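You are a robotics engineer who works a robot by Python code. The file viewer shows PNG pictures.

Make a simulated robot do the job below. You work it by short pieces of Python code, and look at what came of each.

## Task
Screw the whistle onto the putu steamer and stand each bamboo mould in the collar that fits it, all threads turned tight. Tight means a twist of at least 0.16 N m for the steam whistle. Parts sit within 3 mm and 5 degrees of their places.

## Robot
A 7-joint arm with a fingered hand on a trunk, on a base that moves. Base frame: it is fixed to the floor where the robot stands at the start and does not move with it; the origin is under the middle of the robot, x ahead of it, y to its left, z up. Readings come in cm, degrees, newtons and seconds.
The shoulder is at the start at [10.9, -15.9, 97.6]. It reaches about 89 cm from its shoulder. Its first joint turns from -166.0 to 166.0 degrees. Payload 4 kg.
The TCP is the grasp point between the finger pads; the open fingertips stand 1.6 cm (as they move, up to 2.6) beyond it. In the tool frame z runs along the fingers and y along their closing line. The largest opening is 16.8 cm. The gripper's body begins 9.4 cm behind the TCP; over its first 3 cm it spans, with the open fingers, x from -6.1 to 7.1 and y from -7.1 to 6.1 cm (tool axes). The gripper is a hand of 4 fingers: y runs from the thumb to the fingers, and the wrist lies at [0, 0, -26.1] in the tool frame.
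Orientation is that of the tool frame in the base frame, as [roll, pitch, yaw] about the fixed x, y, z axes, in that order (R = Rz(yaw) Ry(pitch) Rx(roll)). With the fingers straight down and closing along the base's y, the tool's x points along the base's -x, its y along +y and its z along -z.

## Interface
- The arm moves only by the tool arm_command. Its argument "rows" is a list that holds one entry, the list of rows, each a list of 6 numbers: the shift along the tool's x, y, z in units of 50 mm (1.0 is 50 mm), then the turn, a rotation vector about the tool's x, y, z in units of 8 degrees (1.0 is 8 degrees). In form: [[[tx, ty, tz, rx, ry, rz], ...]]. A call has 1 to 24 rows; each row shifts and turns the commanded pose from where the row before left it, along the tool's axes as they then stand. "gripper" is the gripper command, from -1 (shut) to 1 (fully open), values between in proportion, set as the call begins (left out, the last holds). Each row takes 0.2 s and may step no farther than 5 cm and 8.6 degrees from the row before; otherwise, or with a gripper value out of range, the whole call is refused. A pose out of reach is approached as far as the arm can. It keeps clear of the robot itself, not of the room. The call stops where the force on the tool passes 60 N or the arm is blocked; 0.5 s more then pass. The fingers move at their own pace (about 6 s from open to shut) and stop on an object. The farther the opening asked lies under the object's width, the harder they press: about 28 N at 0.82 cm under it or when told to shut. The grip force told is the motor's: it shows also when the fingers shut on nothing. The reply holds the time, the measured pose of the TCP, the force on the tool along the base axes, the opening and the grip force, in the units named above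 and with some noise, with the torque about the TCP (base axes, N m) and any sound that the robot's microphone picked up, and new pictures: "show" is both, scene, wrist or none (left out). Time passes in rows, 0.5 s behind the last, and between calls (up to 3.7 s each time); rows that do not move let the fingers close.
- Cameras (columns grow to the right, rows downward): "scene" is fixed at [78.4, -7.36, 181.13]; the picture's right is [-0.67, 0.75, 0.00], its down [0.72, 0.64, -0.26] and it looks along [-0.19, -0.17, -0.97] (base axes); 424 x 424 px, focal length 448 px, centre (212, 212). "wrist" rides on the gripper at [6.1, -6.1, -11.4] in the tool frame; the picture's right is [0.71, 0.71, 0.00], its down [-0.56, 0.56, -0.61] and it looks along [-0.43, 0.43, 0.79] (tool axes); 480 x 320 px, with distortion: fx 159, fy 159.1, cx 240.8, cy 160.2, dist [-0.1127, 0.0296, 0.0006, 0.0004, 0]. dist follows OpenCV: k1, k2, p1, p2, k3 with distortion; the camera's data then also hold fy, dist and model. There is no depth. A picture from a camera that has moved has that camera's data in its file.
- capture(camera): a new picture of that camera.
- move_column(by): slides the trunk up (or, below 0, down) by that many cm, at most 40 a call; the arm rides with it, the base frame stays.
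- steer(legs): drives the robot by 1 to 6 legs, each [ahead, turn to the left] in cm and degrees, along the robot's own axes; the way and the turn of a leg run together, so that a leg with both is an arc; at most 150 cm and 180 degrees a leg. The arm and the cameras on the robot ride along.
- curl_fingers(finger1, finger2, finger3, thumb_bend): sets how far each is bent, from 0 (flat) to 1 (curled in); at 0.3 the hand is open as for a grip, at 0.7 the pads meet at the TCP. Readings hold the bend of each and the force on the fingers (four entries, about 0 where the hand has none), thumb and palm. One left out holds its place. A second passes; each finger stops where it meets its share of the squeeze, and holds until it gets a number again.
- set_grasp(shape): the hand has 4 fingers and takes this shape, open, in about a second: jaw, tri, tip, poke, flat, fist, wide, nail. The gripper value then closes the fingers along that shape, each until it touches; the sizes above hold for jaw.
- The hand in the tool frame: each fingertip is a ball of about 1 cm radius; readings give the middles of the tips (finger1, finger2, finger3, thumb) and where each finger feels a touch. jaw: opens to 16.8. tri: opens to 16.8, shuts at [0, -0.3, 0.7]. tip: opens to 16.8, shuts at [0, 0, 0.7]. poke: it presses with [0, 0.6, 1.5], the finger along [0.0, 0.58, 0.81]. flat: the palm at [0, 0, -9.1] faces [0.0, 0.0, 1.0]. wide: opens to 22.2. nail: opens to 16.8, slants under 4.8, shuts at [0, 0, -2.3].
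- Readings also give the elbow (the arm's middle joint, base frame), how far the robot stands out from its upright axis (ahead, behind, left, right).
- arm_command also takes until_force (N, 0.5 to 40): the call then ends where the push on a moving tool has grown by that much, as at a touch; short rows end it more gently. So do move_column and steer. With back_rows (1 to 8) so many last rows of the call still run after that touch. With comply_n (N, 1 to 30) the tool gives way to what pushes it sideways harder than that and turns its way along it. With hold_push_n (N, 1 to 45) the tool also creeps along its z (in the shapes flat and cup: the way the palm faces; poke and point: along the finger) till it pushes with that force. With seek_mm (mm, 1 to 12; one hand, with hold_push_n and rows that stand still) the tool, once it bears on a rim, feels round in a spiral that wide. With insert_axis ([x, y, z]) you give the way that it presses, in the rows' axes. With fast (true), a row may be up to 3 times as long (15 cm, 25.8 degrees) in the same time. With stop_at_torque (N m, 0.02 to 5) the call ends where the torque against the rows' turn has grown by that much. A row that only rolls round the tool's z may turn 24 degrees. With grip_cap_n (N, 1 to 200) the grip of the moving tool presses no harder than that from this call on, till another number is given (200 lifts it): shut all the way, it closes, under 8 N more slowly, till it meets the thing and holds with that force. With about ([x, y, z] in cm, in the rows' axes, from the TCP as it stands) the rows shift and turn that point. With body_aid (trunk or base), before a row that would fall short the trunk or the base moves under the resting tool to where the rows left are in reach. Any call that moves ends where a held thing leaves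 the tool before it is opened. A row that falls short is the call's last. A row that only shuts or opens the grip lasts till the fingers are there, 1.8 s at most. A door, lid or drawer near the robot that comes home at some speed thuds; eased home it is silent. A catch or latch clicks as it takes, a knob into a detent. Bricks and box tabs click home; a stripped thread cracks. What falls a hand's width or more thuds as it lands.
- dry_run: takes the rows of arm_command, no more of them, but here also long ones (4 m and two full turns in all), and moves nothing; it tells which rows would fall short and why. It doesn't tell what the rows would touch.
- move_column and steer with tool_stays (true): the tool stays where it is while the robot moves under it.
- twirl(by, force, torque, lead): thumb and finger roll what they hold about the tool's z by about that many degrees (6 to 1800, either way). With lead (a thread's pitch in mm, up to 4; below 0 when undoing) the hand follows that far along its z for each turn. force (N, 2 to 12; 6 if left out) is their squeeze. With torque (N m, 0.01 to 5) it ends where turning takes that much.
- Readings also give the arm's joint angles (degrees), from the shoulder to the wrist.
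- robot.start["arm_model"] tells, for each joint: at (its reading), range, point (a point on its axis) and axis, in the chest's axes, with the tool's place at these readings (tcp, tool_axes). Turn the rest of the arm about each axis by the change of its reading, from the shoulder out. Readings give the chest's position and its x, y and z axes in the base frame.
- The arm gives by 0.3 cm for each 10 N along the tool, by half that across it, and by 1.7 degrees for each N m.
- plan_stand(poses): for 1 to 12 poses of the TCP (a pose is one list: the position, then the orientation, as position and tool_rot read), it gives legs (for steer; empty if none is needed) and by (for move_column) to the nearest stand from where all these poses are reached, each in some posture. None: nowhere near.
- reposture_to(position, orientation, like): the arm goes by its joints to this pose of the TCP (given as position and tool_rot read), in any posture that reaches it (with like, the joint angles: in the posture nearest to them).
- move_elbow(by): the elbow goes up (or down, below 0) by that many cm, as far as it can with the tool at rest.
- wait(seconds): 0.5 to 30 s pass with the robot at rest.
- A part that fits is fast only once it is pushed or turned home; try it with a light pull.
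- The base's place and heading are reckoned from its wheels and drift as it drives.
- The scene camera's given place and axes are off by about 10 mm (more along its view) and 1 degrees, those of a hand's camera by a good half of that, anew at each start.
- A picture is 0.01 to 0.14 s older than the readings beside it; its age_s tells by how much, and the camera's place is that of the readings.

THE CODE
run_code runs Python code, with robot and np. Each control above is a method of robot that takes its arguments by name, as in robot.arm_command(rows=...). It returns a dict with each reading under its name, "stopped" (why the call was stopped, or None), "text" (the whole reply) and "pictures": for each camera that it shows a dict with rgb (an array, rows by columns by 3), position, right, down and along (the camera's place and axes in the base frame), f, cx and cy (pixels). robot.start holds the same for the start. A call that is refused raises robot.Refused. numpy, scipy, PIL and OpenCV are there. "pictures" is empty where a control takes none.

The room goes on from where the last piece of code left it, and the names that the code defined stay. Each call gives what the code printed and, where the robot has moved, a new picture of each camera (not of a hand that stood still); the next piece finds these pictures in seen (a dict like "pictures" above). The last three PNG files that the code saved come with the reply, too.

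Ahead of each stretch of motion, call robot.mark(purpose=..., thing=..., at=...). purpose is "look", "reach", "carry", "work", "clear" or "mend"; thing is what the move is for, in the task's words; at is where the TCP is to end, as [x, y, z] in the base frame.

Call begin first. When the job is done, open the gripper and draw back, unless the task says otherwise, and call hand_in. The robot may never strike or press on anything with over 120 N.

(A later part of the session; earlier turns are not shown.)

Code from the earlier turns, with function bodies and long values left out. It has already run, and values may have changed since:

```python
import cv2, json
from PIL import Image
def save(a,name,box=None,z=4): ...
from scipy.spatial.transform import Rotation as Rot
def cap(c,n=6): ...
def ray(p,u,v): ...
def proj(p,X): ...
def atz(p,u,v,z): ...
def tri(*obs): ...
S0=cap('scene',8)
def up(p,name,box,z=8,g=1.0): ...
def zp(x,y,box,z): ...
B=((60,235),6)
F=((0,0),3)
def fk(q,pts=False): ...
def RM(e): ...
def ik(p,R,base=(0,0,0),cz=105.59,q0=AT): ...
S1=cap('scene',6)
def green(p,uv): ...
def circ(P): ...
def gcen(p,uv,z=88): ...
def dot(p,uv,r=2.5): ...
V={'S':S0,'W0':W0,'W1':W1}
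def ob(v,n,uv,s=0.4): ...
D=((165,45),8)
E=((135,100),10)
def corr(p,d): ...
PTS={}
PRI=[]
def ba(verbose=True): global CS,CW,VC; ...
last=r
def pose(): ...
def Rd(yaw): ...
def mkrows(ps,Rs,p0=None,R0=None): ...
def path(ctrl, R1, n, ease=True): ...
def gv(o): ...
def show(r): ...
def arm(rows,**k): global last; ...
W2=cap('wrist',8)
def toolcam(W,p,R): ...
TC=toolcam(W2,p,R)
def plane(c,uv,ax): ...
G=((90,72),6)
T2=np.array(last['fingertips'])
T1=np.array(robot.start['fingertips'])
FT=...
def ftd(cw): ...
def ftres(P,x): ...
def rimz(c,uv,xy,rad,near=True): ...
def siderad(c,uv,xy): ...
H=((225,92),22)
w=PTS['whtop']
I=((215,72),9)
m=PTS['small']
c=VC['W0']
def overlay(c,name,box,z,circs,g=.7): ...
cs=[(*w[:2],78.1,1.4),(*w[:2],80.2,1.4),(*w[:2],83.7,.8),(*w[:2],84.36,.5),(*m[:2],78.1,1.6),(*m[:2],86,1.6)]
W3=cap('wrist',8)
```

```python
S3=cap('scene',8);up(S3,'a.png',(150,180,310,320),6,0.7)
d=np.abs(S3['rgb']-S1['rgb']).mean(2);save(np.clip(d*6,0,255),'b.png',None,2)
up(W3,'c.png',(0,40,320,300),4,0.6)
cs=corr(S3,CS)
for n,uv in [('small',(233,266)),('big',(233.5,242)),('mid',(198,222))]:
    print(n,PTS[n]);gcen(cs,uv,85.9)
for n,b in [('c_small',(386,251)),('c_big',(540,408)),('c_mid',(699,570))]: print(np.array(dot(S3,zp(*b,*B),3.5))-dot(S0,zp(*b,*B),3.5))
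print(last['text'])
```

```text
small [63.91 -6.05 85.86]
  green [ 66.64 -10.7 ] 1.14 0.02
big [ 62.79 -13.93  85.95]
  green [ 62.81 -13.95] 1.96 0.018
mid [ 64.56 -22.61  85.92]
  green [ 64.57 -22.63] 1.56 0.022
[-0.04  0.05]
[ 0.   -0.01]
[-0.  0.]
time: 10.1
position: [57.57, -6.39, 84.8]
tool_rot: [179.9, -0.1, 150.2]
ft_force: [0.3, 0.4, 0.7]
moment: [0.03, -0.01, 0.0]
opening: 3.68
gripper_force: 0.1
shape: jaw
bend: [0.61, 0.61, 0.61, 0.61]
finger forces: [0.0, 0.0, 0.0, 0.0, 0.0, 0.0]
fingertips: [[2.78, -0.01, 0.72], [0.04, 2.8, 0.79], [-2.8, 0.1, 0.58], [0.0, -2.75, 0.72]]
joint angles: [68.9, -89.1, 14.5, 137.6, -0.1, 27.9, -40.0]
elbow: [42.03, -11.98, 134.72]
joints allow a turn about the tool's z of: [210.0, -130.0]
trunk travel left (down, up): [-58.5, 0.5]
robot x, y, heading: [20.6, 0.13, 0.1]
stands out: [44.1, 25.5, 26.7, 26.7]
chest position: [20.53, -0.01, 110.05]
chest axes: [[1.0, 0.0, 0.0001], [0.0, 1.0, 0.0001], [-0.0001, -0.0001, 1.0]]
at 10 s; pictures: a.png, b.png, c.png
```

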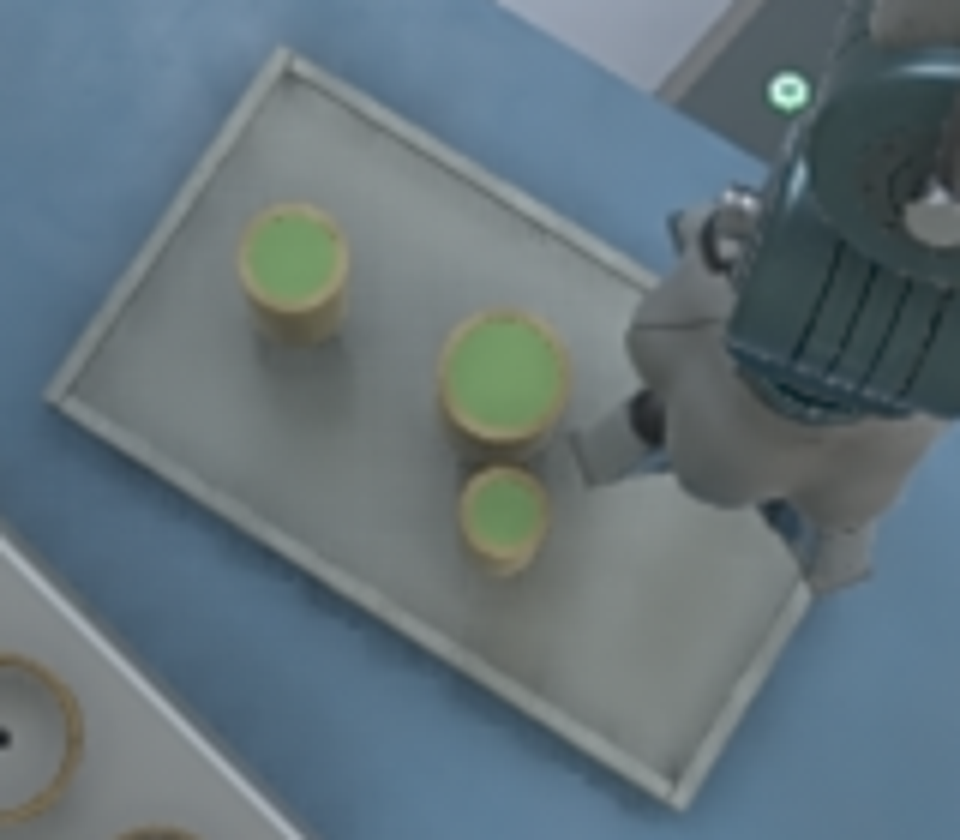

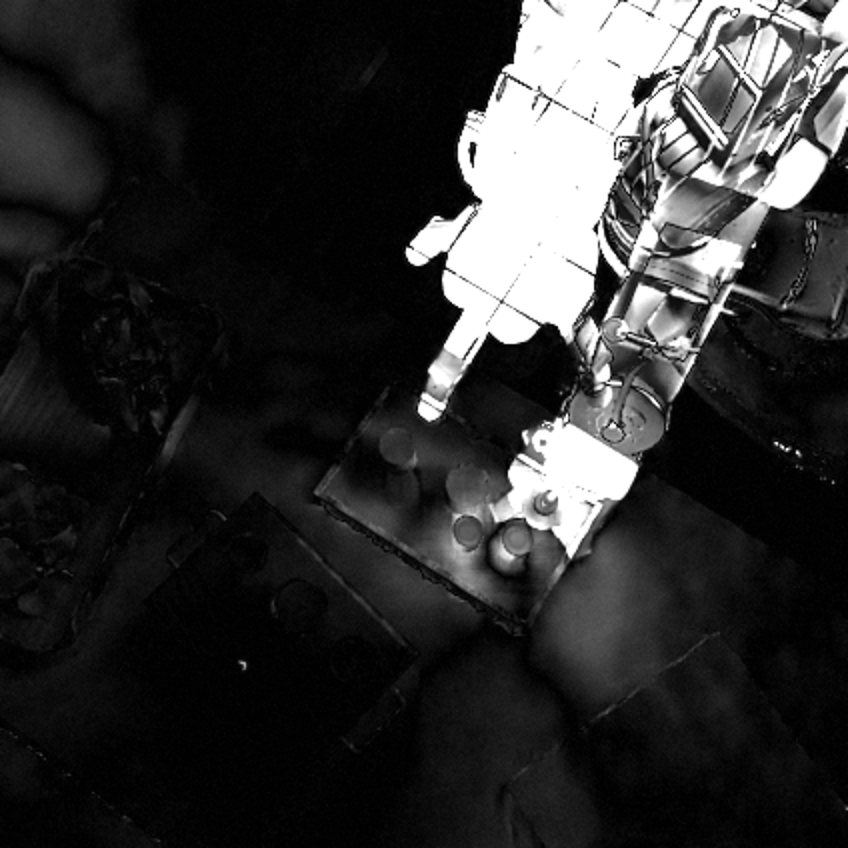

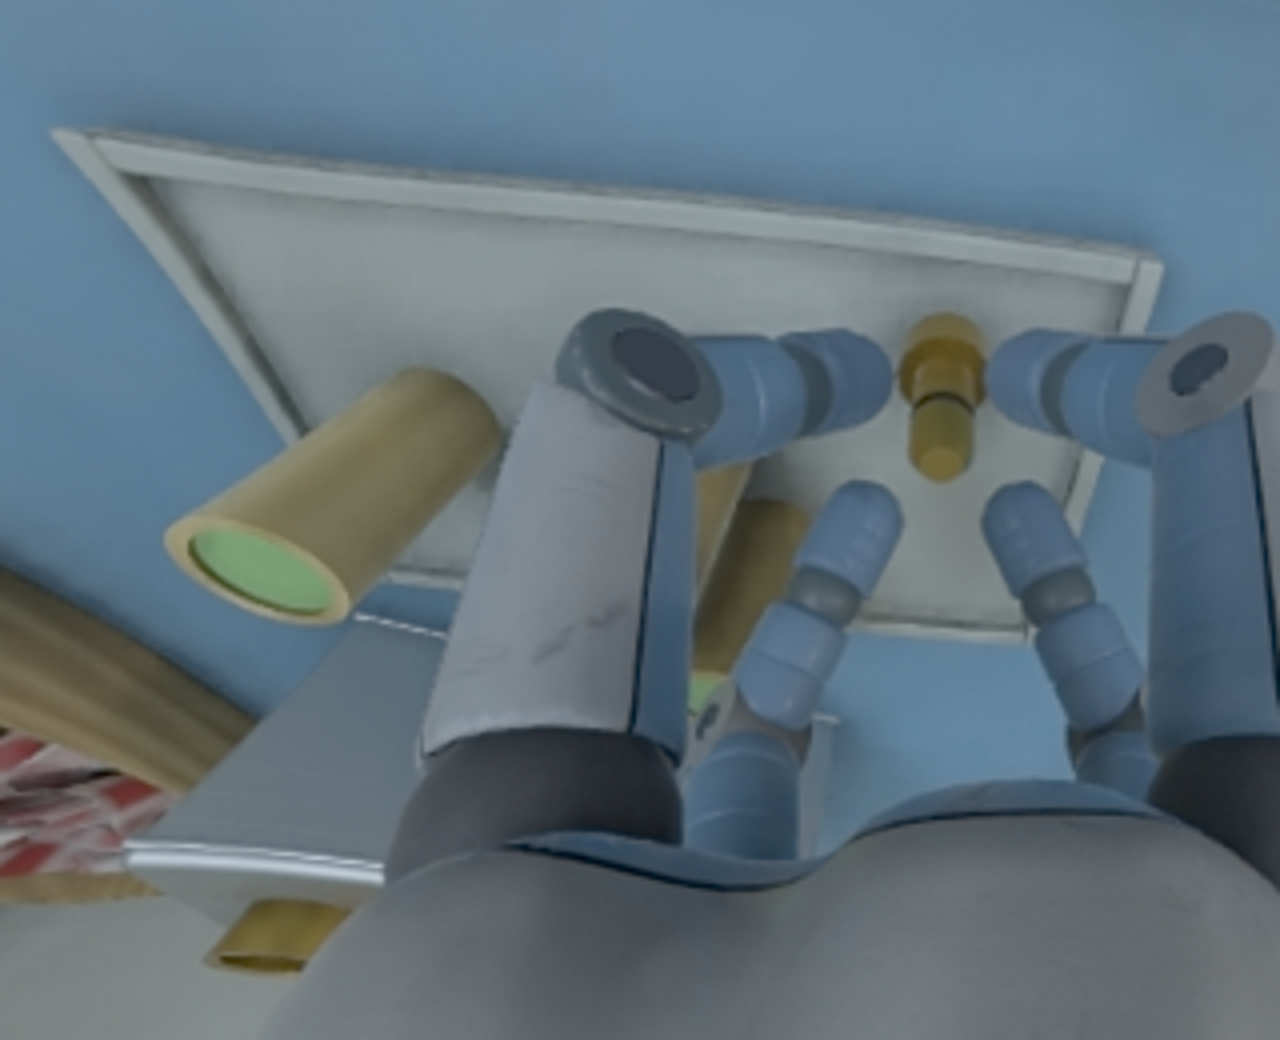

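```python
V['W3']=W3;J=((120,80),5);K=((0,40),4);L=((205,105),8)
ob('W3','whtop',zp(244,410,*L),.3);ob('W3','t1',zp(855,131,*J),.6);ob('W3','t2',zp(50,131,*K),.7);ob('W3','kb',zp(447,699,*J),.8)
ob('W3','k1',zp(122,862,*K),1.0);ob('S','k1',zp(410,66,*B),.7)
ob('W3','ka',zp(356,617,*K),.8);ob('W1','ka',zp(220,92,*E),.7)
T3=np.array(last['fingertips'])
FT+=[(T3[3],zp(516,268,*J)),(T3[3],zp(445,211,*J)),(T3[0],zp(632,268,*J)),(T3[0],zp(700,211,*J)),(T3[2],zp(529,448,*J)),(T3[2],zp(478,400,*J)),(T3[1],zp(627,450,*J)),(T3[1],zp(680,401,*J))]
ba();c=VC['W3'];w=PTS['whtop']
for uv in [(155,235),(332,250),(178,370),(308,370)]: print(siderad(c,zp(*uv,*L),w))
print('bottom',rimz(c,zp(252,104,*L),w,1.25),'nut top',rimz(c,zp(248,152,*L),w,1.25),'tube foot',rimz(c,zp(248,198,*L),w,.8),'slot',rimz(c,zp(246,270,*L),w,.8))
print('mid bottom',rimz(c,zp(460,378,*K),PTS['mid'],1.9),'top',rimz(c,zp(290,537,*K),PTS['mid'],1.9),rimz(c,zp(240,607,*K),PTS['mid'],1.9,False))
```

```text
CW [ 0.45 -0.07 -0.11 -0.26  0.48 -0.37] [0.05 0.07 0.08 0.17 0.17 0.19] 
CS [ 0.27  0.62 -0.7  -1.3   0.38  0.88]
big [ 62.79 -13.93  86.14] [0.1  0.08 0.18]
c_big [ 84.02 -18.61  88.72] [0.18 0.13 0.2 ]
c_mid [ 84.43 -11.01  88.73] [0.18 0.12 0.2 ]
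k1 [ 78.42 -29.98  88.58] [0.21 0.18 0.17]
k2 [79.63 -6.31 88.43] [0.2  0.14 0.24]
ka [ 78.47 -30.36  78.23] [0.32 0.24 0.29]
kb [79.68 -6.43 78.18] [0.44 0.16 0.38]
mid [ 64.56 -22.57  86.1 ] [0.11 0.09 0.21]
small [63.88 -6.09 86.03] [0.11 0.07 0.15]
t1 [53.2 -1.3 79.1] [0.08 0.1  0.16]
t2 [ 57.29 -29.76  79.12] [0.11 0.14 0.15]
t3 [69.91  1.07 79.1 ] [0.15 0.13 0.16]
t4 [ 74.06 -27.37  79.1 ] [0.17 0.15 0.16]
whtop [57.6  -6.35 84.52] [0.1  0.06 0.18]
(np.float64(1.33), np.float64(80.85))
(np.float64(-1.12), np.float64(80.94))
(np.float64(0.8), np.float64(83.87))
(np.float64(-0.75), np.float64(83.74))
bottom 78.68 nut top 80.31 tube foot 80.79 slot 82.71
mid bottom 78.43 top 85.94 86.18
at 10 s; pictures: none, as the robot has not moved
```

```python
robot.mark(purpose='reach',thing='steam whistle',at=[57.65,-6.42,80.55])
arm(path([[57.65,-6.42,80.55]],Rd(157),9),until_force=4)
p,R=pose()
if last['stopped'] is None and abs(p[2]-80.55)<0.25:
    W4a=cap('wrist',3);up(W4a,'b.png',(160,90,320,230),6,0.6)
    arm([[[0]*6]*5],gripper=-1)
W4=cap('wrist',8);up(W4,'a.png',(160,90,320,230),6,0.6)
```

```text
time: 12.3 | position: [57.77, -6.23, 80.64] | tool_rot: [-179.9, 0.1, 157.0] | ft_force: [-0.6, 0.4, 1.4] | moment: [0.03, 0.03, 0.0] | opening: 3.71 | gripper_force: 0.1 | bend: [0.62, 0.61, 0.61, 0.61] | finger forces: [1.4, 0.0, 0.0, 0.1, 0.0, 0.1] | fingertips: [[2.77, 0.05, 0.6], [0.04, 2.8, 0.79], [-2.8, 0.1, 0.58], [0.0, -2.75, 0.72]] | touch: [[3.25, -0.55, 1.26], -, -, -] | joint angles: [67.8, -88.1, 23.4, 137.5, 0.2, 19.2, -46.7] | joints allow a turn about the tool's z of: [220.0, -120.0] | trunk travel left (down, up): [-58.5, 0.5] | chest position: [20.55, 0.0, 110.05]
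time: 14.3 | position: [57.7, -6.33, 80.55] | tool_rot: [-179.9, 0.2, 157.0] | ft_force: [-0.4, -0.1, 0.1] | mean force: [0.03, 0.24, 0.39] | moment: [0.0, 0.02, 0.0] | opening: 2.24 | gripper_force: 19.5 | bend: [0.64, 0.66, 0.66, 0.65] | finger forces: [18.7, 17.6, 15.4, 0.0, 20.4, 0.0] | fingertips: [[2.24, 0.07, 0.57], [0.05, 1.99, 0.68], [-1.79, 0.0, 0.65], [0.06, -2.07, 0.66]] | touch: [[1.49, -0.07, 0.55], [0.06, 1.3, 0.71], [-1.11, 0.04, 0.58], [0.06, -1.37, 0.56]] | joint angles: [67.8, -88.2, 23.5, 137.6, 0.2, 19.0, -46.6] | joints allow a turn about the tool's z of: [220.0, -120.0] | trunk travel left (down, up): [-58.5, 0.5] | chest position: [20.54, -0.01, 110.05]
at 14 s; pictures: scene, wrist, b.png, a.png
```

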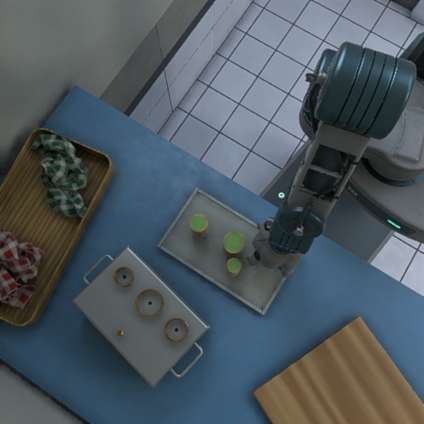

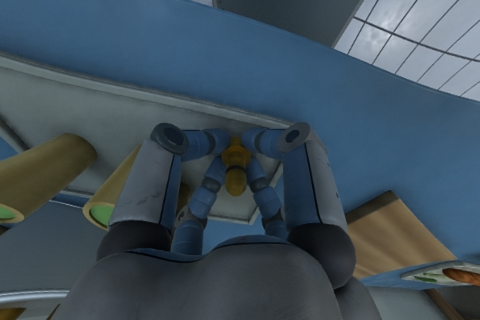

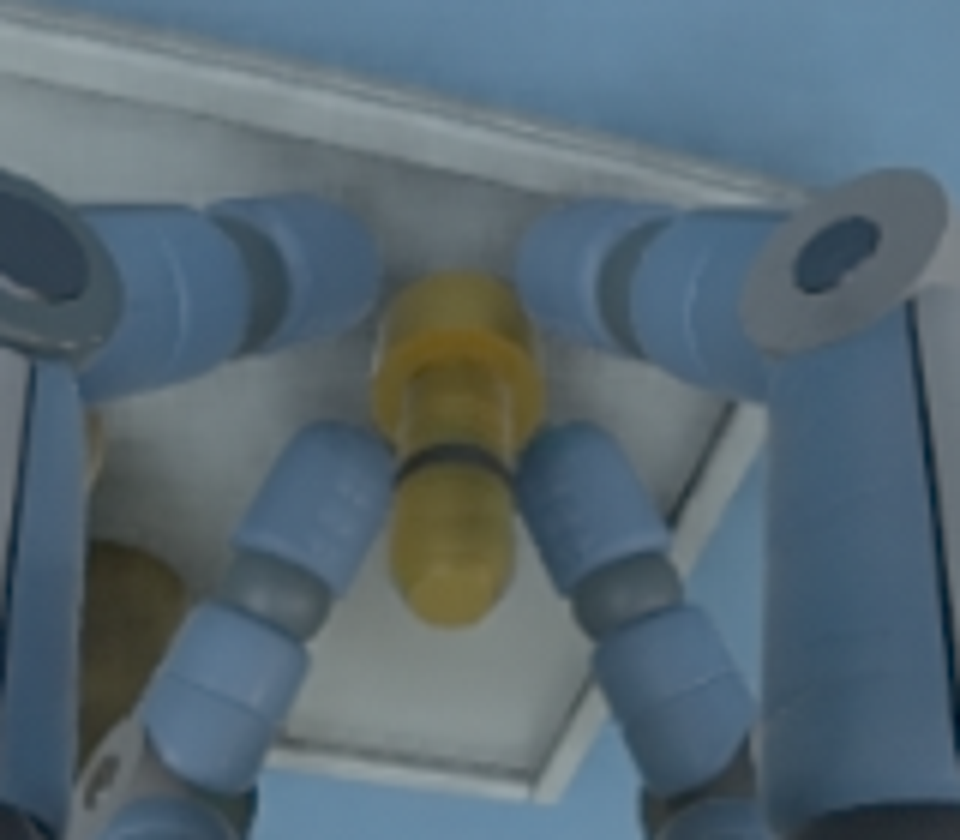

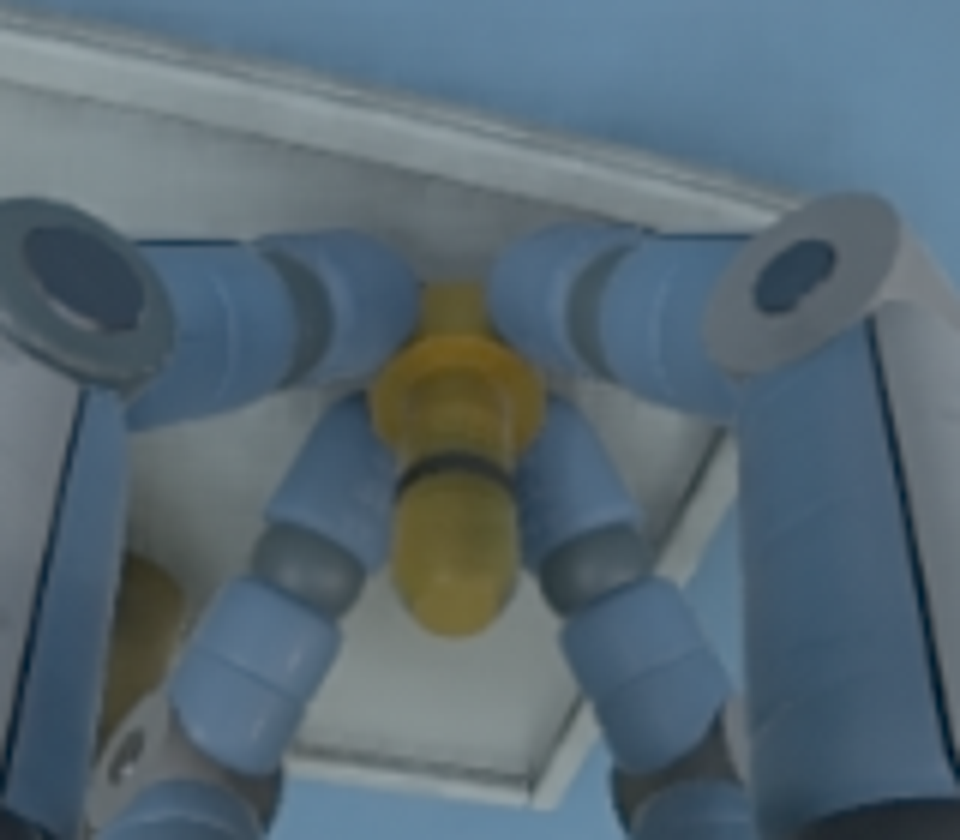

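```python
PRI.append(lambda P,x:(P['t1'][2]-79.35)/0.12)
M=((160,90),6);V['W4']=W4
ob('W4','t3',zp(557,806,*M),.8);ob('W3','t3',zp(700,600,*J),1.5)
ba()
st=atz(VC['S'],*zp(400,405,(100,313),20),90);print('stud',st, 'c_small',atz(VC['S'],*dot(S0,zp(386,251,*B),3.5),PTS['c_big'][2]))
for z in (91,95,98,102): print(z,ik([st[0],st[1],z],Rd(240),(20.6,0,0),110.05))
p,R=pose()
rows=path([[p[0],p[1],96],[p[0]+1,p[1],102],[68,-10,101],[83,-16,98.5]],Rd(200),24)
print(robot.dry_run(rows=rows)['text'])
def trace(rows):
    p,R=pose()
    for w_ in rows[0]:
        p=p+R@np.array(w_[:3])*5;R=R@Rot.from_rotvec(np.radians(np.array(w_[3:])*8)).as_matrix();print(p,round(np.degrees(np.arctan2(R[1,0],R[0,0]))%360),end='; ')
    print()
trace(rows)
```

```text
CW [ 0.43 -0.06 -0.15 -0.27  0.54 -0.37] [0.05 0.07 0.07 0.17 0.17 0.19] 
CS [ 0.23  0.53 -0.57 -1.34  0.43  0.81]
big [ 62.73 -13.91  86.25] [0.1  0.07 0.16]
c_big [ 83.92 -18.57  88.82] [0.17 0.12 0.18]
c_mid [ 84.33 -10.99  88.83] [0.17 0.12 0.18]
k1 [ 78.34 -29.92  88.65] [0.2  0.18 0.16]
k2 [79.53 -6.3  88.52] [0.19 0.14 0.23]
ka [ 78.41 -30.3   78.31] [0.31 0.24 0.28]
kb [79.58 -6.41 78.3 ] [0.44 0.16 0.37]
mid [ 64.51 -22.53  86.2 ] [0.11 0.09 0.2 ]
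small [63.82 -6.09 86.14] [0.1  0.07 0.13]
t1 [53.16 -1.31 79.22] [0.08 0.09 0.1 ]
t2 [ 57.27 -29.68  79.23] [0.11 0.13 0.11]
t3 [69.78  1.1  79.21] [0.14 0.11 0.11]
t4 [ 73.99 -27.3   79.22] [0.17 0.15 0.11]
whtop [57.55 -6.35 84.64] [0.1  0.06 0.16]
stud [ 92.02 -18.94  90.  ] c_small [ 83.45 -26.15  88.82]
91 (array([  39.03,  -24.43,   74.74,   15.27,  -42.  ,   89.99, -122.59]), np.float64(0.0030178874236352076))
95 (array([  35.47,  -20.37,   65.89,   24.12,  -37.14,   89.99, -127.95]), np.float64(0.0035032178662305893))
98 (array([  30.25,  -14.54,   58.99,   31.02,  -29.05,   89.99, -136.66]), np.float64(0.005557357843345091))
102 (array([  26.69,  -13.89,   55.56,   29.28,   -0.03,   95.15, -162.76]), np.float64(0.010221371536865144))
every row is in reach
fingertips at the last pose, as now bent (base frame): [[81.0, -16.7, 97.9], [82.4, -14.1, 97.8], [84.7, -15.3, 97.9], [83.7, -17.8, 97.9]]
[57.7  -6.33 81.64] 158; [57.71 -6.33 83.04] 159; [57.74 -6.34 84.69] 160; [57.8  -6.35 86.5 ] 162; [57.91 -6.37 88.39] 163; [58.1  -6.42 90.28] 165; [58.39 -6.51 92.1 ] 167; [58.8  -6.64 93.81] 169; [59.37 -6.83 95.35] 171; [60.12 -7.09 96.69] 174; [61.07 -7.43 97.8 ] 176; [62.23 -7.85 98.69] 178; [63.6  -8.37 99.35] 181; [65.18 -8.96 99.79] 183; [ 66.94  -9.64 100.05] 186; [ 68.85 -10.38 100.13] 188; [ 70.86 -11.17 100.08] 190; [ 72.94 -11.99  99.92] 192; [ 75.01 -12.81  99.7 ] 194; [ 77.01 -13.61  99.44] 195; [ 78.88 -14.35  99.16] 197; [ 80.54 -15.02  98.9 ] 198; [ 81.94 -15.58  98.68] 199; [ 83.  -16.   98.5] 200;
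at 14 s; pictures: scene, wrist
```

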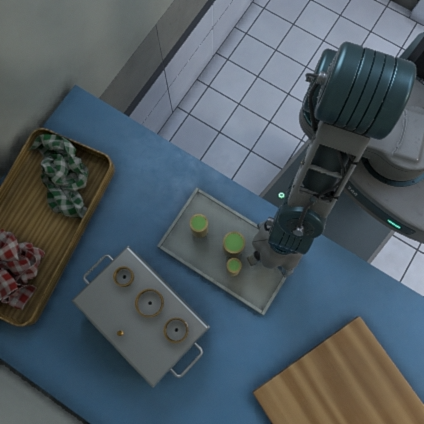

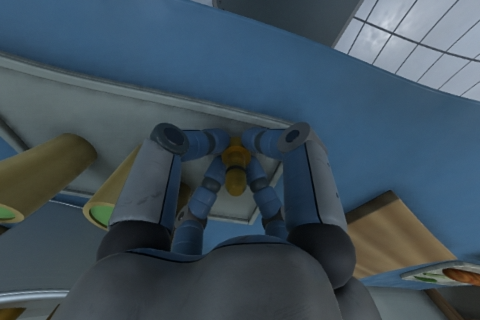

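```python
rows=path([[p[0],p[1],96],[p[0]+1,p[1],102],[72,-11,101],[92,-18.9,99.3]],Rd(165),24)
d=robot.dry_run(rows=rows)['text'];print(d)
if d.startswith('every'):
    robot.mark(purpose='carry',thing='steam whistle',at=[92,-18.9,92])
    arm(rows)
    W5=cap('wrist',8);up(W5,'a.png',(120,0,360,200),5,0.7)
```

```text
every row is in reach
fingertips at the last pose, as now bent (base frame): [[89.9, -18.2, 98.7], [92.5, -17.0, 98.6], [93.8, -19.3, 98.7], [91.5, -20.7, 98.7]]
time: 19.6 | position: [92.07, -18.97, 99.39] | tool_rot: [-180.0, -0.3, 164.8] | ft_force: [0.5, -0.2, -1.4] | moment: [0.01, -0.04, -0.02] | opening: 2.27 | gripper_force: 28.0 | bend: [0.64, 0.66, 0.67, 0.64] | finger forces: [27.9, 25.8, 23.0, 0.0, 29.6, 0.1] | fingertips: [[2.05, -0.03, 0.58], [-0.02, 1.86, 0.6], [-1.71, 0.05, 0.52], [0.06, -2.07, 0.66]] | touch: [[1.48, -0.04, 0.59], [0.1, 1.42, 0.64], [-1.11, 0.05, 0.47], [0.14, -1.45, 0.63]] | joint angles: [28.2, -16.4, 54.8, 35.4, 3.3, 90.0, -89.8] | joints allow a turn about the tool's z of: [290.0, -100.0] | trunk travel left (down, up): [-58.5, 0.5] | chest position: [20.53, 0.01, 109.78]
at 20 s; pictures: scene, wrist, a.png
```

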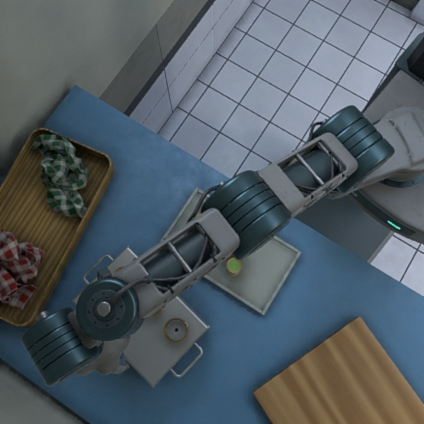

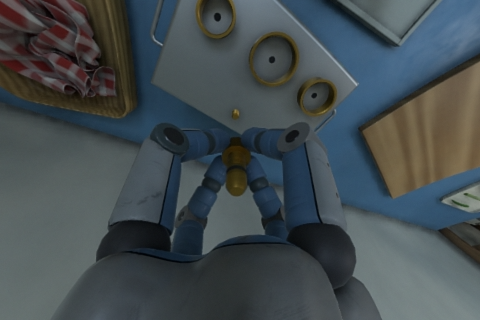

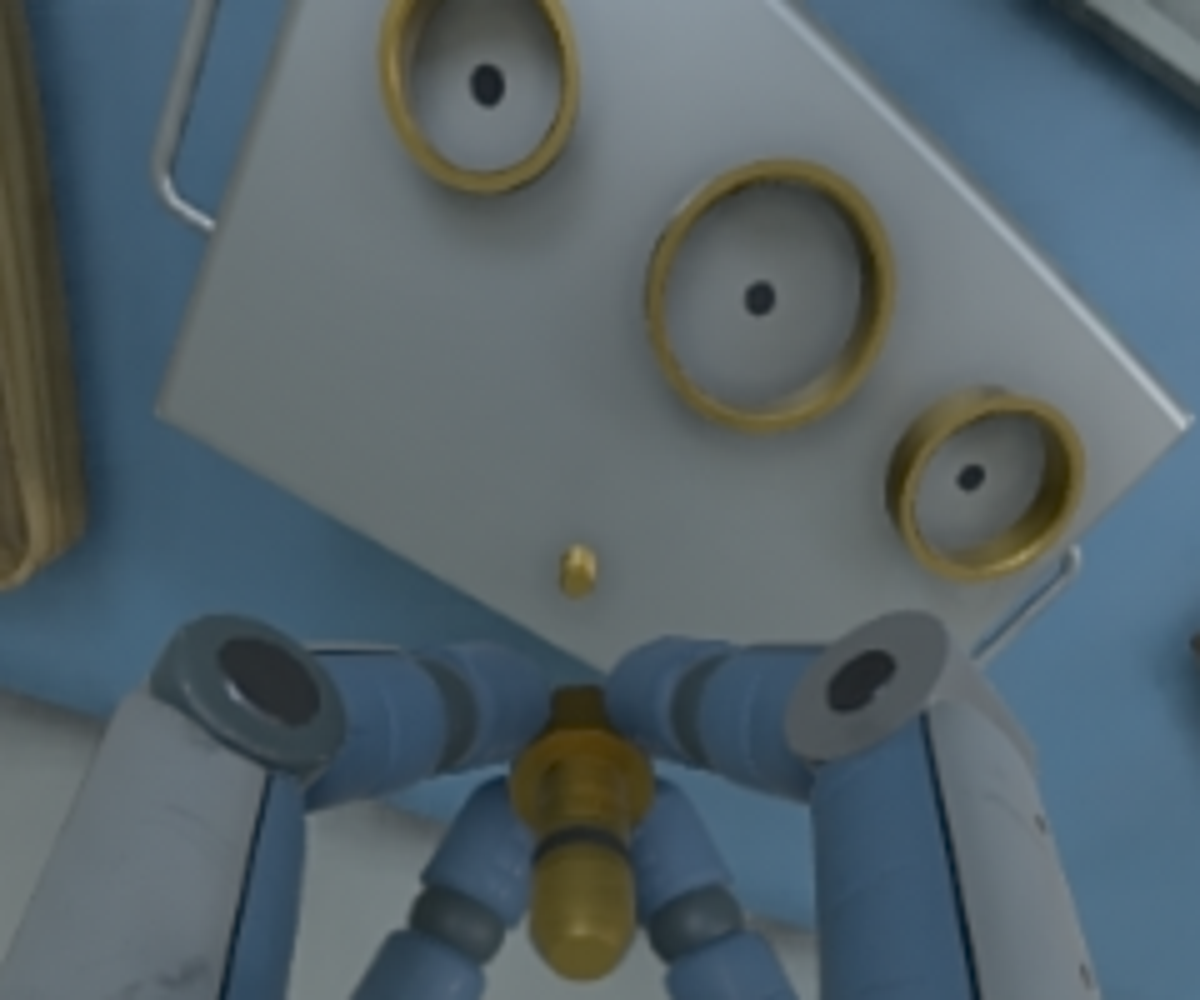

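```python
N=((120,0),5);V['W5']=W5;P5=pose()
for n,uv in [('c_small',(487,85)),('c_big',(759,298)),('c_mid',(971,477))]: ob('W5',n,dot(W5,zp(*uv,*N),7),.2)
ob('W5','k2',zp(1196,421,*N),.8)
ob('W5','k4',zp(153,415,*N),.7);ob('S','k4',zp(71,394,*B),.6)
PRI.append(lambda P,x:(P['c_small'][2]-P['c_big'][2])/0.04)
ba()
up(W5,'a.png',(222,100,250,128),30,0.7);up(W5,'b.png',(205,120,270,200),12,0.6)
```

```text
CW [ 0.45 -0.06 -0.14 -0.3   0.49 -0.36] [0.05 0.06 0.07 0.16 0.14 0.12] 
CS [ 0.39  0.37 -0.58 -1.41  0.34  0.86]
big [ 62.72 -13.93  86.29] [0.08 0.07 0.14]
c_big [ 83.89 -18.58  88.91] [0.07 0.06 0.12]
c_mid [ 84.3  -11.    88.92] [0.07 0.07 0.12]
c_small [ 83.43 -26.18  88.9 ] [0.07 0.07 0.13]
k1 [ 78.32 -29.93  88.67] [0.15 0.14 0.15]
k2 [79.59 -6.33 88.41] [0.1  0.11 0.17]
k4 [ 93.89 -30.91  89.12] [0.22 0.21 0.58]
ka [ 78.41 -30.31  78.34] [0.3  0.22 0.27]
kb [79.6  -6.43 78.3 ] [0.43 0.14 0.37]
mid [ 64.49 -22.54  86.26] [0.08 0.07 0.18]
small [63.81 -6.1  86.16] [0.08 0.06 0.12]
t1 [53.17 -1.32 79.23] [0.08 0.08 0.09]
t2 [ 57.26 -29.69  79.24] [0.08 0.11 0.1 ]
t3 [69.79  1.08 79.21] [0.11 0.1  0.1 ]
t4 [ 73.99 -27.32  79.23] [0.12 0.12 0.11]
whtop [57.55 -6.36 84.64] [0.09 0.06 0.15]
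at 20 s; pictures: a.png, b.png
```

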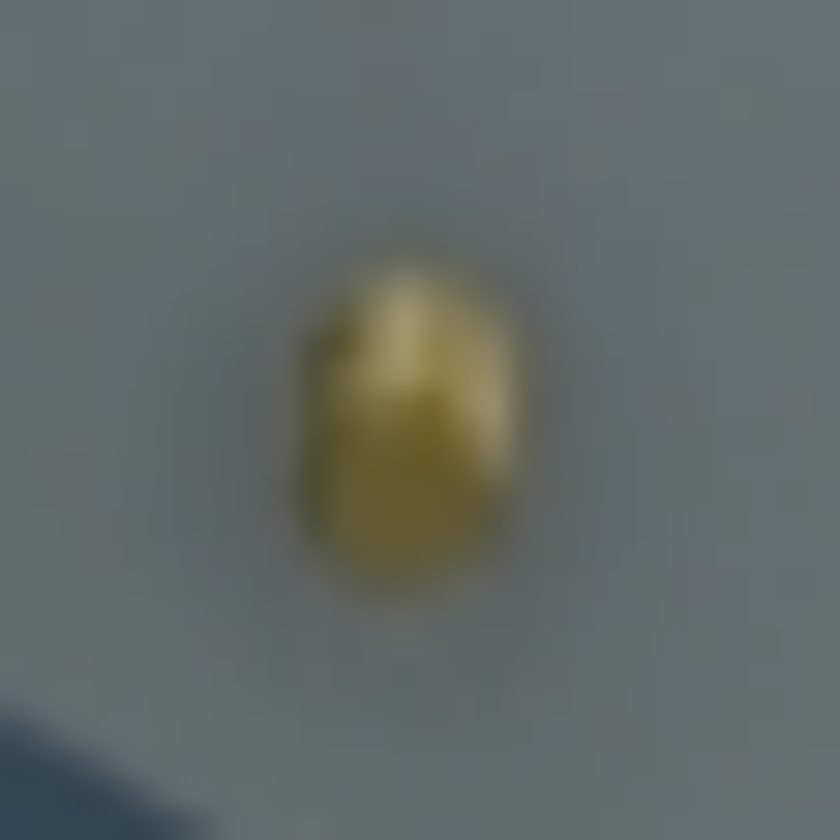

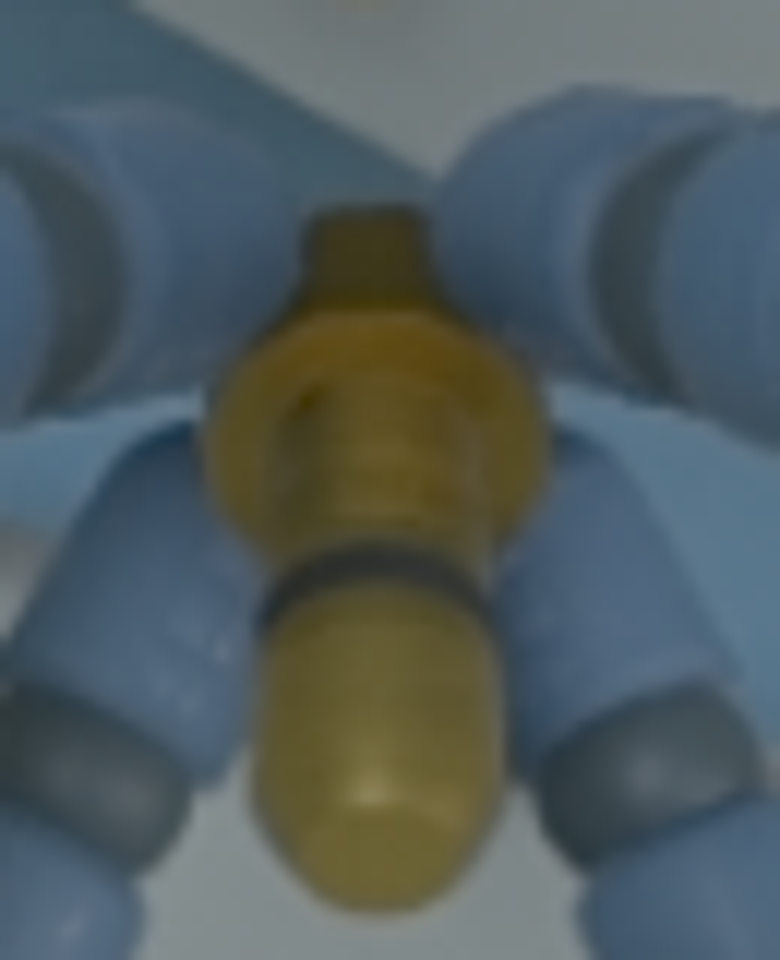

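```python
c=VC['W5'];Q=((222,100),30);ZT=88.85
sb=atz(c,*zp(411,377,*Q),ZT);print('stud base',sb,siderad(c,zp(297,440,*Q),sb),siderad(c,zp(520,420,*Q),sb),'top',rimz(c,zp(395,600,*Q),sb,.5,False),rimz(c,zp(395,600,*Q),sb,.4,False))
print(tri((c,*zp(405,432,*Q)),(VC['S'],*zp(410,402,(100,313),20))))
for n,pts in [('c_big',[(646,300),(780,158),(895,280),(762,433),(672,215),(865,195),(862,375),(678,390)]),('c_mid',[(1085,465),(970,582),(900,515),(1050,545),(1055,407),(925,565)]),('c_small',[(380,60),(485,197),(580,75),(410,155),(552,160)])]:
    for z in (90,90.4,90.8): print(n,z,circ([atz(c,*zp(*uv,*N),z) for uv in pts]))
print('inner big',circ([atz(c,*zp(*uv,*N),90.4) for uv in [(665,300),(778,180),(876,282),(765,416)]]))
tc=corr(TC,CW);U=((205,120),12)
def held(uvs,z): return circ([atz(tc,*uv,z) for uv in uvs])
for z in (-0.3,0,0.3): print('nut top',z,held([zp(*uv,*U) for uv in [(203,440),(551,440),(378,310),(250,348),(505,350),(235,530),(520,528)]],z))
for z in (-3.9,-4.2,-4.5): print('tip',z,held([zp(*uv,*U) for uv in [(378,914),(378,802),(300,858),(456,858)]],z))
print(rimz(tc,zp(370,203,*U),np.array([.17,-.05]),1.25),rimz(tc,zp(378,310,*U),np.array([.17,-.05]),1.25))
```

```text
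stud base [ 92.08 -19.05  88.85] (np.float64(0.51), np.float64(89.82)) (np.float64(-0.53), np.float64(89.38)) top 90.34 90.57
(array([ 92.04, -19.02,  89.52]), [0.06, 0.06])
c_big 90 (array([ 83.86, -18.54]), np.float64(2.8911885933870303), np.float64(0.03750598398454279))
c_big 90.4 (array([ 83.87, -18.62]), np.float64(2.8360551769605475), np.float64(0.036790764977993315))
c_big 90.8 (array([ 83.88, -18.7 ]), np.float64(2.7809217605339254), np.float64(0.03607554597144818))
c_mid 90 (array([ 84.3 , -10.78]), np.float64(2.4889275267581707), np.float64(0.013109073694003489))
c_mid 90.4 (array([ 84.3 , -11.01]), np.float64(2.4414650132068045), np.float64(0.012859090686807377))
c_mid 90.8 (array([ 84.3 , -11.24]), np.float64(2.39400249965848), np.float64(0.01260910767961479))
c_small 90 (array([ 83.49, -26.19]), np.float64(2.050279505664412), np.float64(0.02113370165222124))
c_small 90.4 (array([ 83.51, -26.12]), np.float64(2.011181774706484), np.float64(0.020730693292094357))
c_small 90.8 (array([ 83.53, -26.06]), np.float64(1.9720840437465483), np.float64(0.020327684931982424))
inner big (array([ 83.9 , -18.58]), np.float64(2.431113103339973), np.float64(0.013091064838807825))
nut top -0.3 (array([ 0.27, -0.07]), np.float64(1.2892339213361372), np.float64(0.01374676317432632))
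nut top 0 (array([0.1 , 0.08]), np.float64(1.3237848900094766), np.float64(0.014115171091567296))
nut top 0.3 (array([-0.07,  0.24]), np.float64(1.3583358586828163), np.float64(0.014483579008808886))
tip -3.9 (array([0.1, 0.2]), np.float64(0.48915340922380623), np.float64(0.020225619100236628))
tip -4.2 (array([ 0.35, -0.04]), np.float64(0.46982995477773176), np.float64(0.019426628799939928))
tip -4.5 (array([ 0.61, -0.27]), np.float64(0.4505065003316571), np.float64(0.018627638499642774))
1.38 -0.14
at 20 s; pictures: none, as the robot has not moved
```

```python
ST=np.array([92.06,-19.04]);off=np.array([0.17,-0.02,0])
R1=Rd(240);t=np.r_[ST,94.8]-R1@off
rows=path([t],R1,13);d=robot.dry_run(rows=rows)['text'];print(d)
if d.startswith('every'):
    robot.mark(purpose='carry',thing='steam whistle',at=[float(t[0]),float(t[1]),92])
    arm(rows)
    W6=cap('wrist',8);up(W6,'a.png',(120,0,360,200),5,0.7);P6=pose();print(t)
    overlay(corr(W6,CW),'b.png',(215,112,257,162),18,[(*ST,88.85,.52),(*ST,90.35,.5)],.6)
```

```text
every row is in reach
fingertips at the last pose, as now bent (base frame): [[91.1, -20.5, 94.1], [90.5, -17.8, 94.1], [93.0, -17.2, 94.2], [93.9, -19.7, 94.1]]
time: 22.7 | position: [91.99, -18.68, 94.72] | tool_rot: [-179.9, -0.1, -119.8] | ft_force: [-0.2, 0.7, -0.9] | moment: [-0.01, -0.01, -0.04] | opening: 2.27 | gripper_force: 27.9 | bend: [0.65, 0.66, 0.67, 0.64] | finger forces: [28.2, 25.1, 22.4, 0.0, 28.7, 0.0] | fingertips: [[2.05, -0.03, 0.58], [-0.03, 1.84, 0.72], [-1.83, -0.03, 0.49], [0.06, -2.07, 0.66]] | touch: [[1.49, -0.12, 0.61], [0.1, 1.24, 0.71], [-1.24, 0.09, 0.62], [0.05, -1.43, 0.58]] | joint angles: [36.1, -21.5, 66.5, 23.3, -37.2, 90.1, -127.6] | joints allow a turn about the tool's z of: [360.0, -50.0] | trunk travel left (down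, up): [-58.5, 0.5] | chest position: [20.59, 0.04, 110.06]
[ 92.13 -18.88  94.8 ]
at 23 s; pictures: scene, wrist, a.png, b.png
```

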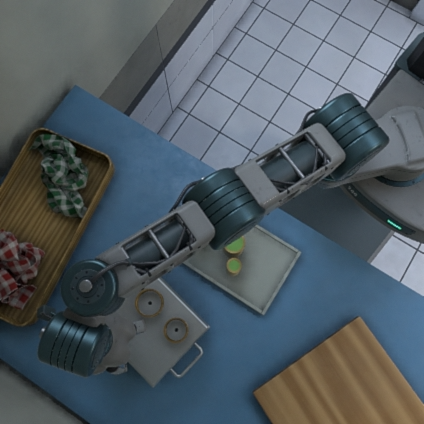

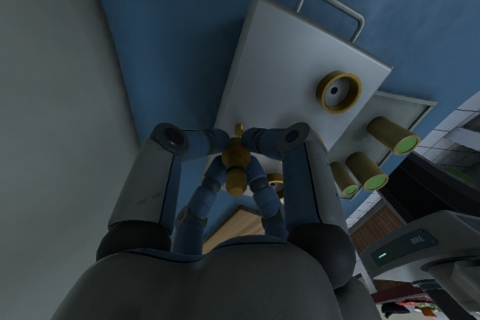

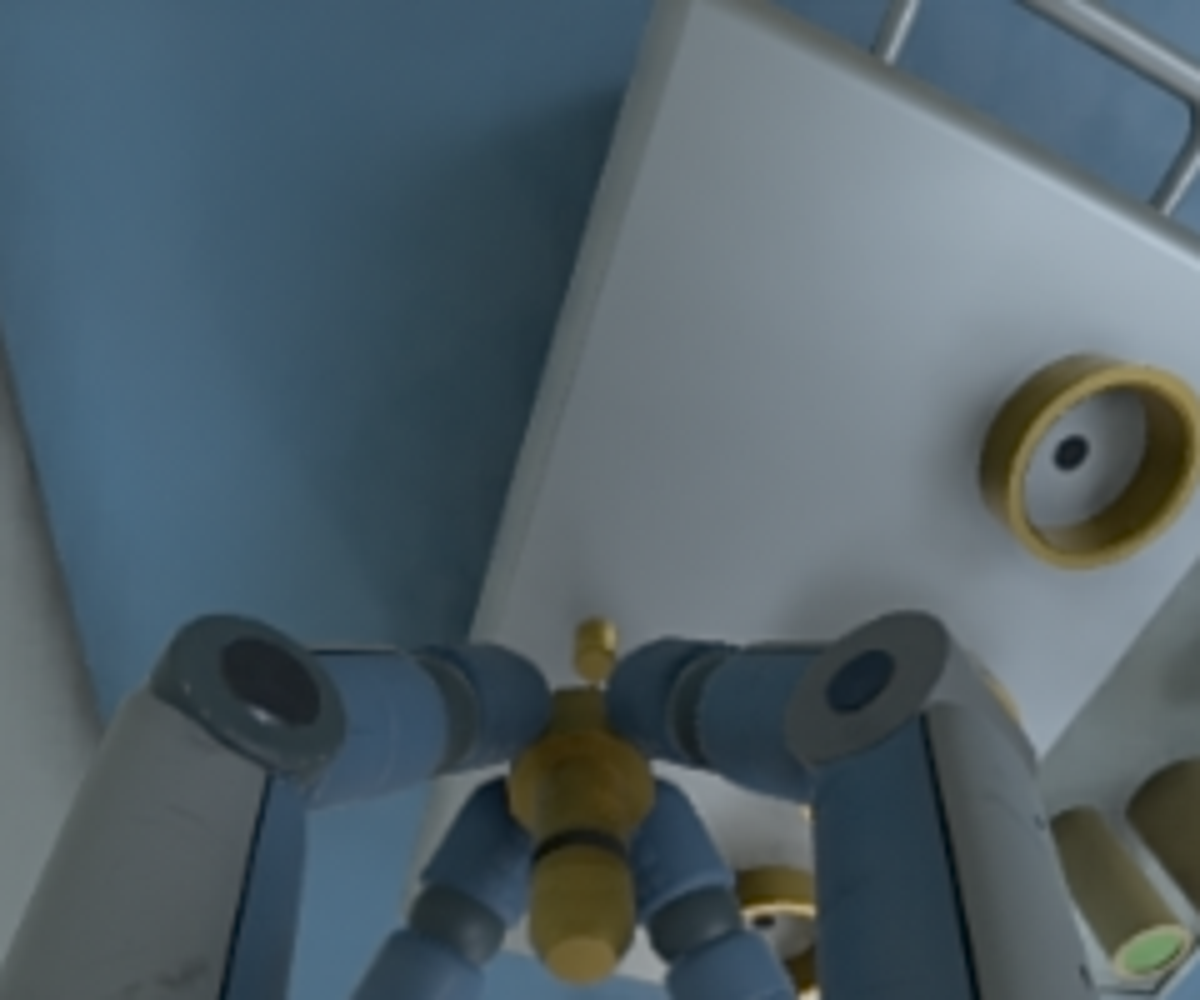

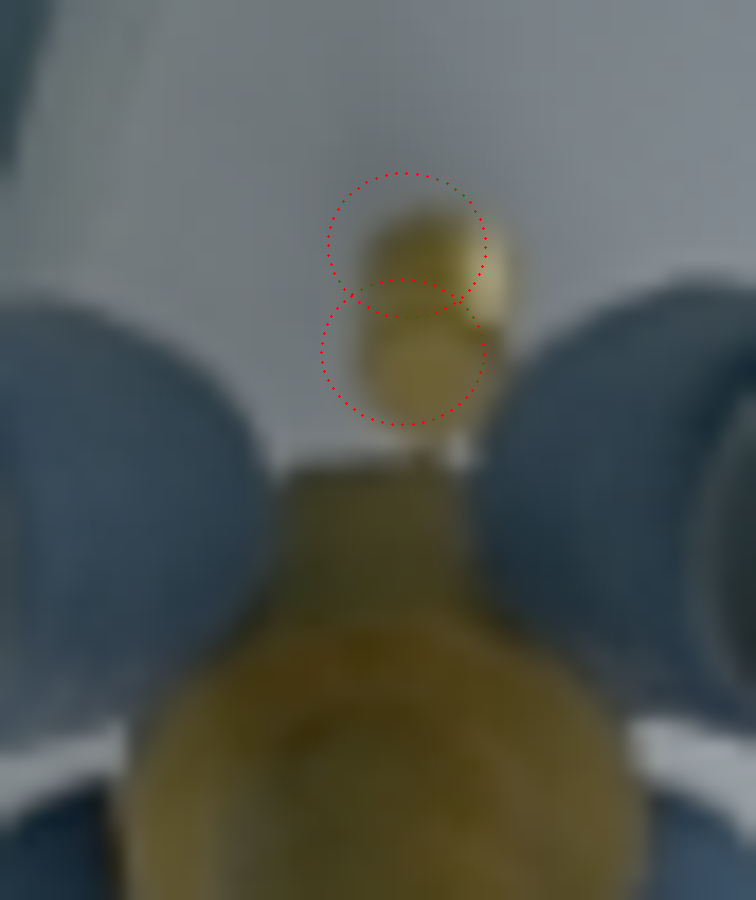

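```python
V['W6']=W6;Y=((215,112),18)
ob('W6','c_small',dot(W6,zp(1070,453,*N),6),.2);ob('W6','c_mid',zp(763,921,*N),.5)
ob('W6','studb',zp(438,274,*Y),.25);ob('W5','studb',zp(411,377,*Q),.25)
ob('W6','studt',zp(428,376,*Y),.25);ob('W5','studt',zp(396,500,*Q),.3);ob('S','studt',zp(402,404,(100,313),20),.4)
ob('W6','mid',gcen(W6,(405,145),86.2),.4);ob('W6','big',gcen(W6,(375,182),86.2),.4);ob('W6','small2',gcen(W6,(350,190),86.2),.4)
ob('S','small2',gcen(S3,(233,266)),.2)
ob('W6','k1',(393,69),1.2);ob('W6','t2',(438.5,102),1.2)
PRI.append(lambda P,x:np.r_[(P['studb'][2]-P['c_big'][2]+.03)/0.05,(P['studb'][:2]-P['studt'][:2])/.02,(P['small2'][2]-P['big'][2])/.05,(P['mid'][2]-P['big'][2])/.05])
ba()
p,R=pose();print('cam implied tcp',W6['position']-R@TC['position'],p)
tc=corr(TC,CW)
for z in (5.6,5.8,6.0): print(z,atz(tc,*zp(438,274,*Y),z),atz(tc,*zp(428,376,*Y),z-1.5))
def intool(v,X):
    c=VC[v];tc=corr(TC,CW);return tc['position']+np.c_[tc['right'],tc['down'],tc['along']]@(np.c_[c['right'],c['down'],c['along']].T@(X-c['position']))
print('stud in tool',intool('W6',PTS['studt']),'by readings',R.T@(PTS['studt']-p))
for z in (-0.3,-.15,0): print('nut top',z,held([zp(*uv,*U) for uv in [(203,440),(551,440),(378,310),(250,348),(505,350),(235,530),(520,528)]],z))
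```

```text
green [ 65.29 -21.98] 1.52 0.022
  green [ 63.79 -13.49] 1.93 0.061
  green [ 67.53 -10.42] 1.12 0.037
  green [ 65.13 -13.12] 1.11 0.019
CW [ 0.43 -0.1  -0.19 -0.37  0.55 -0.35] [0.04 0.06 0.07 0.13 0.1  0.11] 
CS [ 0.24  0.25 -0.32 -1.5   0.46  0.9 ]
big [ 62.72 -13.9   86.26] [0.06 0.06 0.1 ]
c_big [ 83.8  -18.57  89.07] [0.05 0.05 0.09]
c_mid [ 84.22 -11.02  89.06] [0.05 0.06 0.09]
c_small [ 83.35 -26.1   89.08] [0.05 0.05 0.09]
k1 [ 78.26 -29.9   88.71] [0.12 0.09 0.12]
k2 [79.52 -6.34 88.51] [0.09 0.1  0.16]
k4 [ 93.77 -30.85  89.14] [0.21 0.21 0.57]
ka [ 78.38 -30.28  78.38] [0.3  0.21 0.26]
kb [79.57 -6.41 78.36] [0.43 0.14 0.36]
mid [ 64.48 -22.5   86.26] [0.07 0.06 0.1 ]
small [63.8  -6.1  86.18] [0.07 0.05 0.11]
small2 [ 66.52 -10.71  86.25] [0.07 0.06 0.1 ]
studb [ 91.91 -19.04  89.05] [0.05 0.06 0.1 ]
studt [ 91.92 -19.04  90.48] [0.05 0.06 0.11]
t1 [53.15 -1.31 79.26] [0.07 0.08 0.09]
t2 [ 57.24 -29.65  79.27] [0.08 0.09 0.09]
t3 [69.78  1.09 79.24] [0.11 0.09 0.1 ]
t4 [ 73.95 -27.27  79.26] [0.12 0.11 0.1 ]
whtop [57.54 -6.35 84.64] [0.09 0.05 0.15]
cam implied tcp [ 92.07 -18.62  94.64] [ 91.99 -18.68  94.72]
5.6 [0.49 0.03 5.6 ] [ 0.49 -0.05  4.1 ]
5.8 [0.42 0.1  5.8 ] [0.41 0.03 4.3 ]
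6.0 [0.35 0.17 6.  ] [0.33 0.1  4.5 ]
stud in tool [ 0.45 -0.    4.19] by readings [ 0.34 -0.11  4.24]
nut top -0.3 (array([ 0.28, -0.08]), np.float64(1.292787069428316), np.float64(0.013584255481243493))
nut top -0.15 (array([ 0.2 , -0.01]), np.float64(1.3100846508338233), np.float64(0.01376601376965518))
nut top 0 (array([0.11, 0.07]), np.float64(1.3273822322393307), np.float64(0.013947772058066535))
at 23 s; pictures: none, as the robot has not moved
```

```python
robot.mark(purpose='carry',thing='steam whistle',at=[91.95,-18.9,92])
rows=[[[.14/5,.01/5,.3/5,0,0,0],[.14/5,.01/5,.4/5,0,0,0],[0,0,.45/5,0,0,0],[0,0,.4/5,0,0,0],[0,0,.3/5,0,0,0]]+[[0,0,.15/5,0,0,0]]*13]
arm(rows,until_force=3)
W7=cap('wrist',6);up(W7,'a.png',(205,120,270,200),12,0.6)
```

```text
time: 26.6 | position: [92.02, -18.87, 91.41] | tool_rot: [-179.9, -0.1, -119.8] | ft_force: [0.6, 0.3, 0.3] | moment: [-0.01, 0.03, -0.02] | opening: 2.27 | gripper_force: 27.8 | bend: [0.65, 0.66, 0.66, 0.64] | finger forces: [29.1, 25.6, 22.9, 0.0, 29.0, 0.0] | fingertips: [[2.05, -0.03, 0.58], [-0.03, 1.84, 0.72], [-1.83, 0.03, 0.57], [0.06, -2.07, 0.66]] | touch: [[1.52, -0.11, 0.65], [0.1, 1.27, 0.67], [-1.16, 0.13, 0.65], [0.14, -1.37, 0.63]] | joint angles: [39.5, -25.3, 73.9, 16.0, -40.3, 90.2, -123.9] | joints allow a turn about the tool's z of: [360.0, -60.0] | trunk travel left (down, up): [-58.4, 0.6] | chest position: [20.58, 0.03, 110.06] | stopped in row 17: the force on the tool changed by as much as was asked; the commanded pose now lies on the row's line, as far along as the tool got
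at 27 s; pictures: scene, wrist, a.png
```

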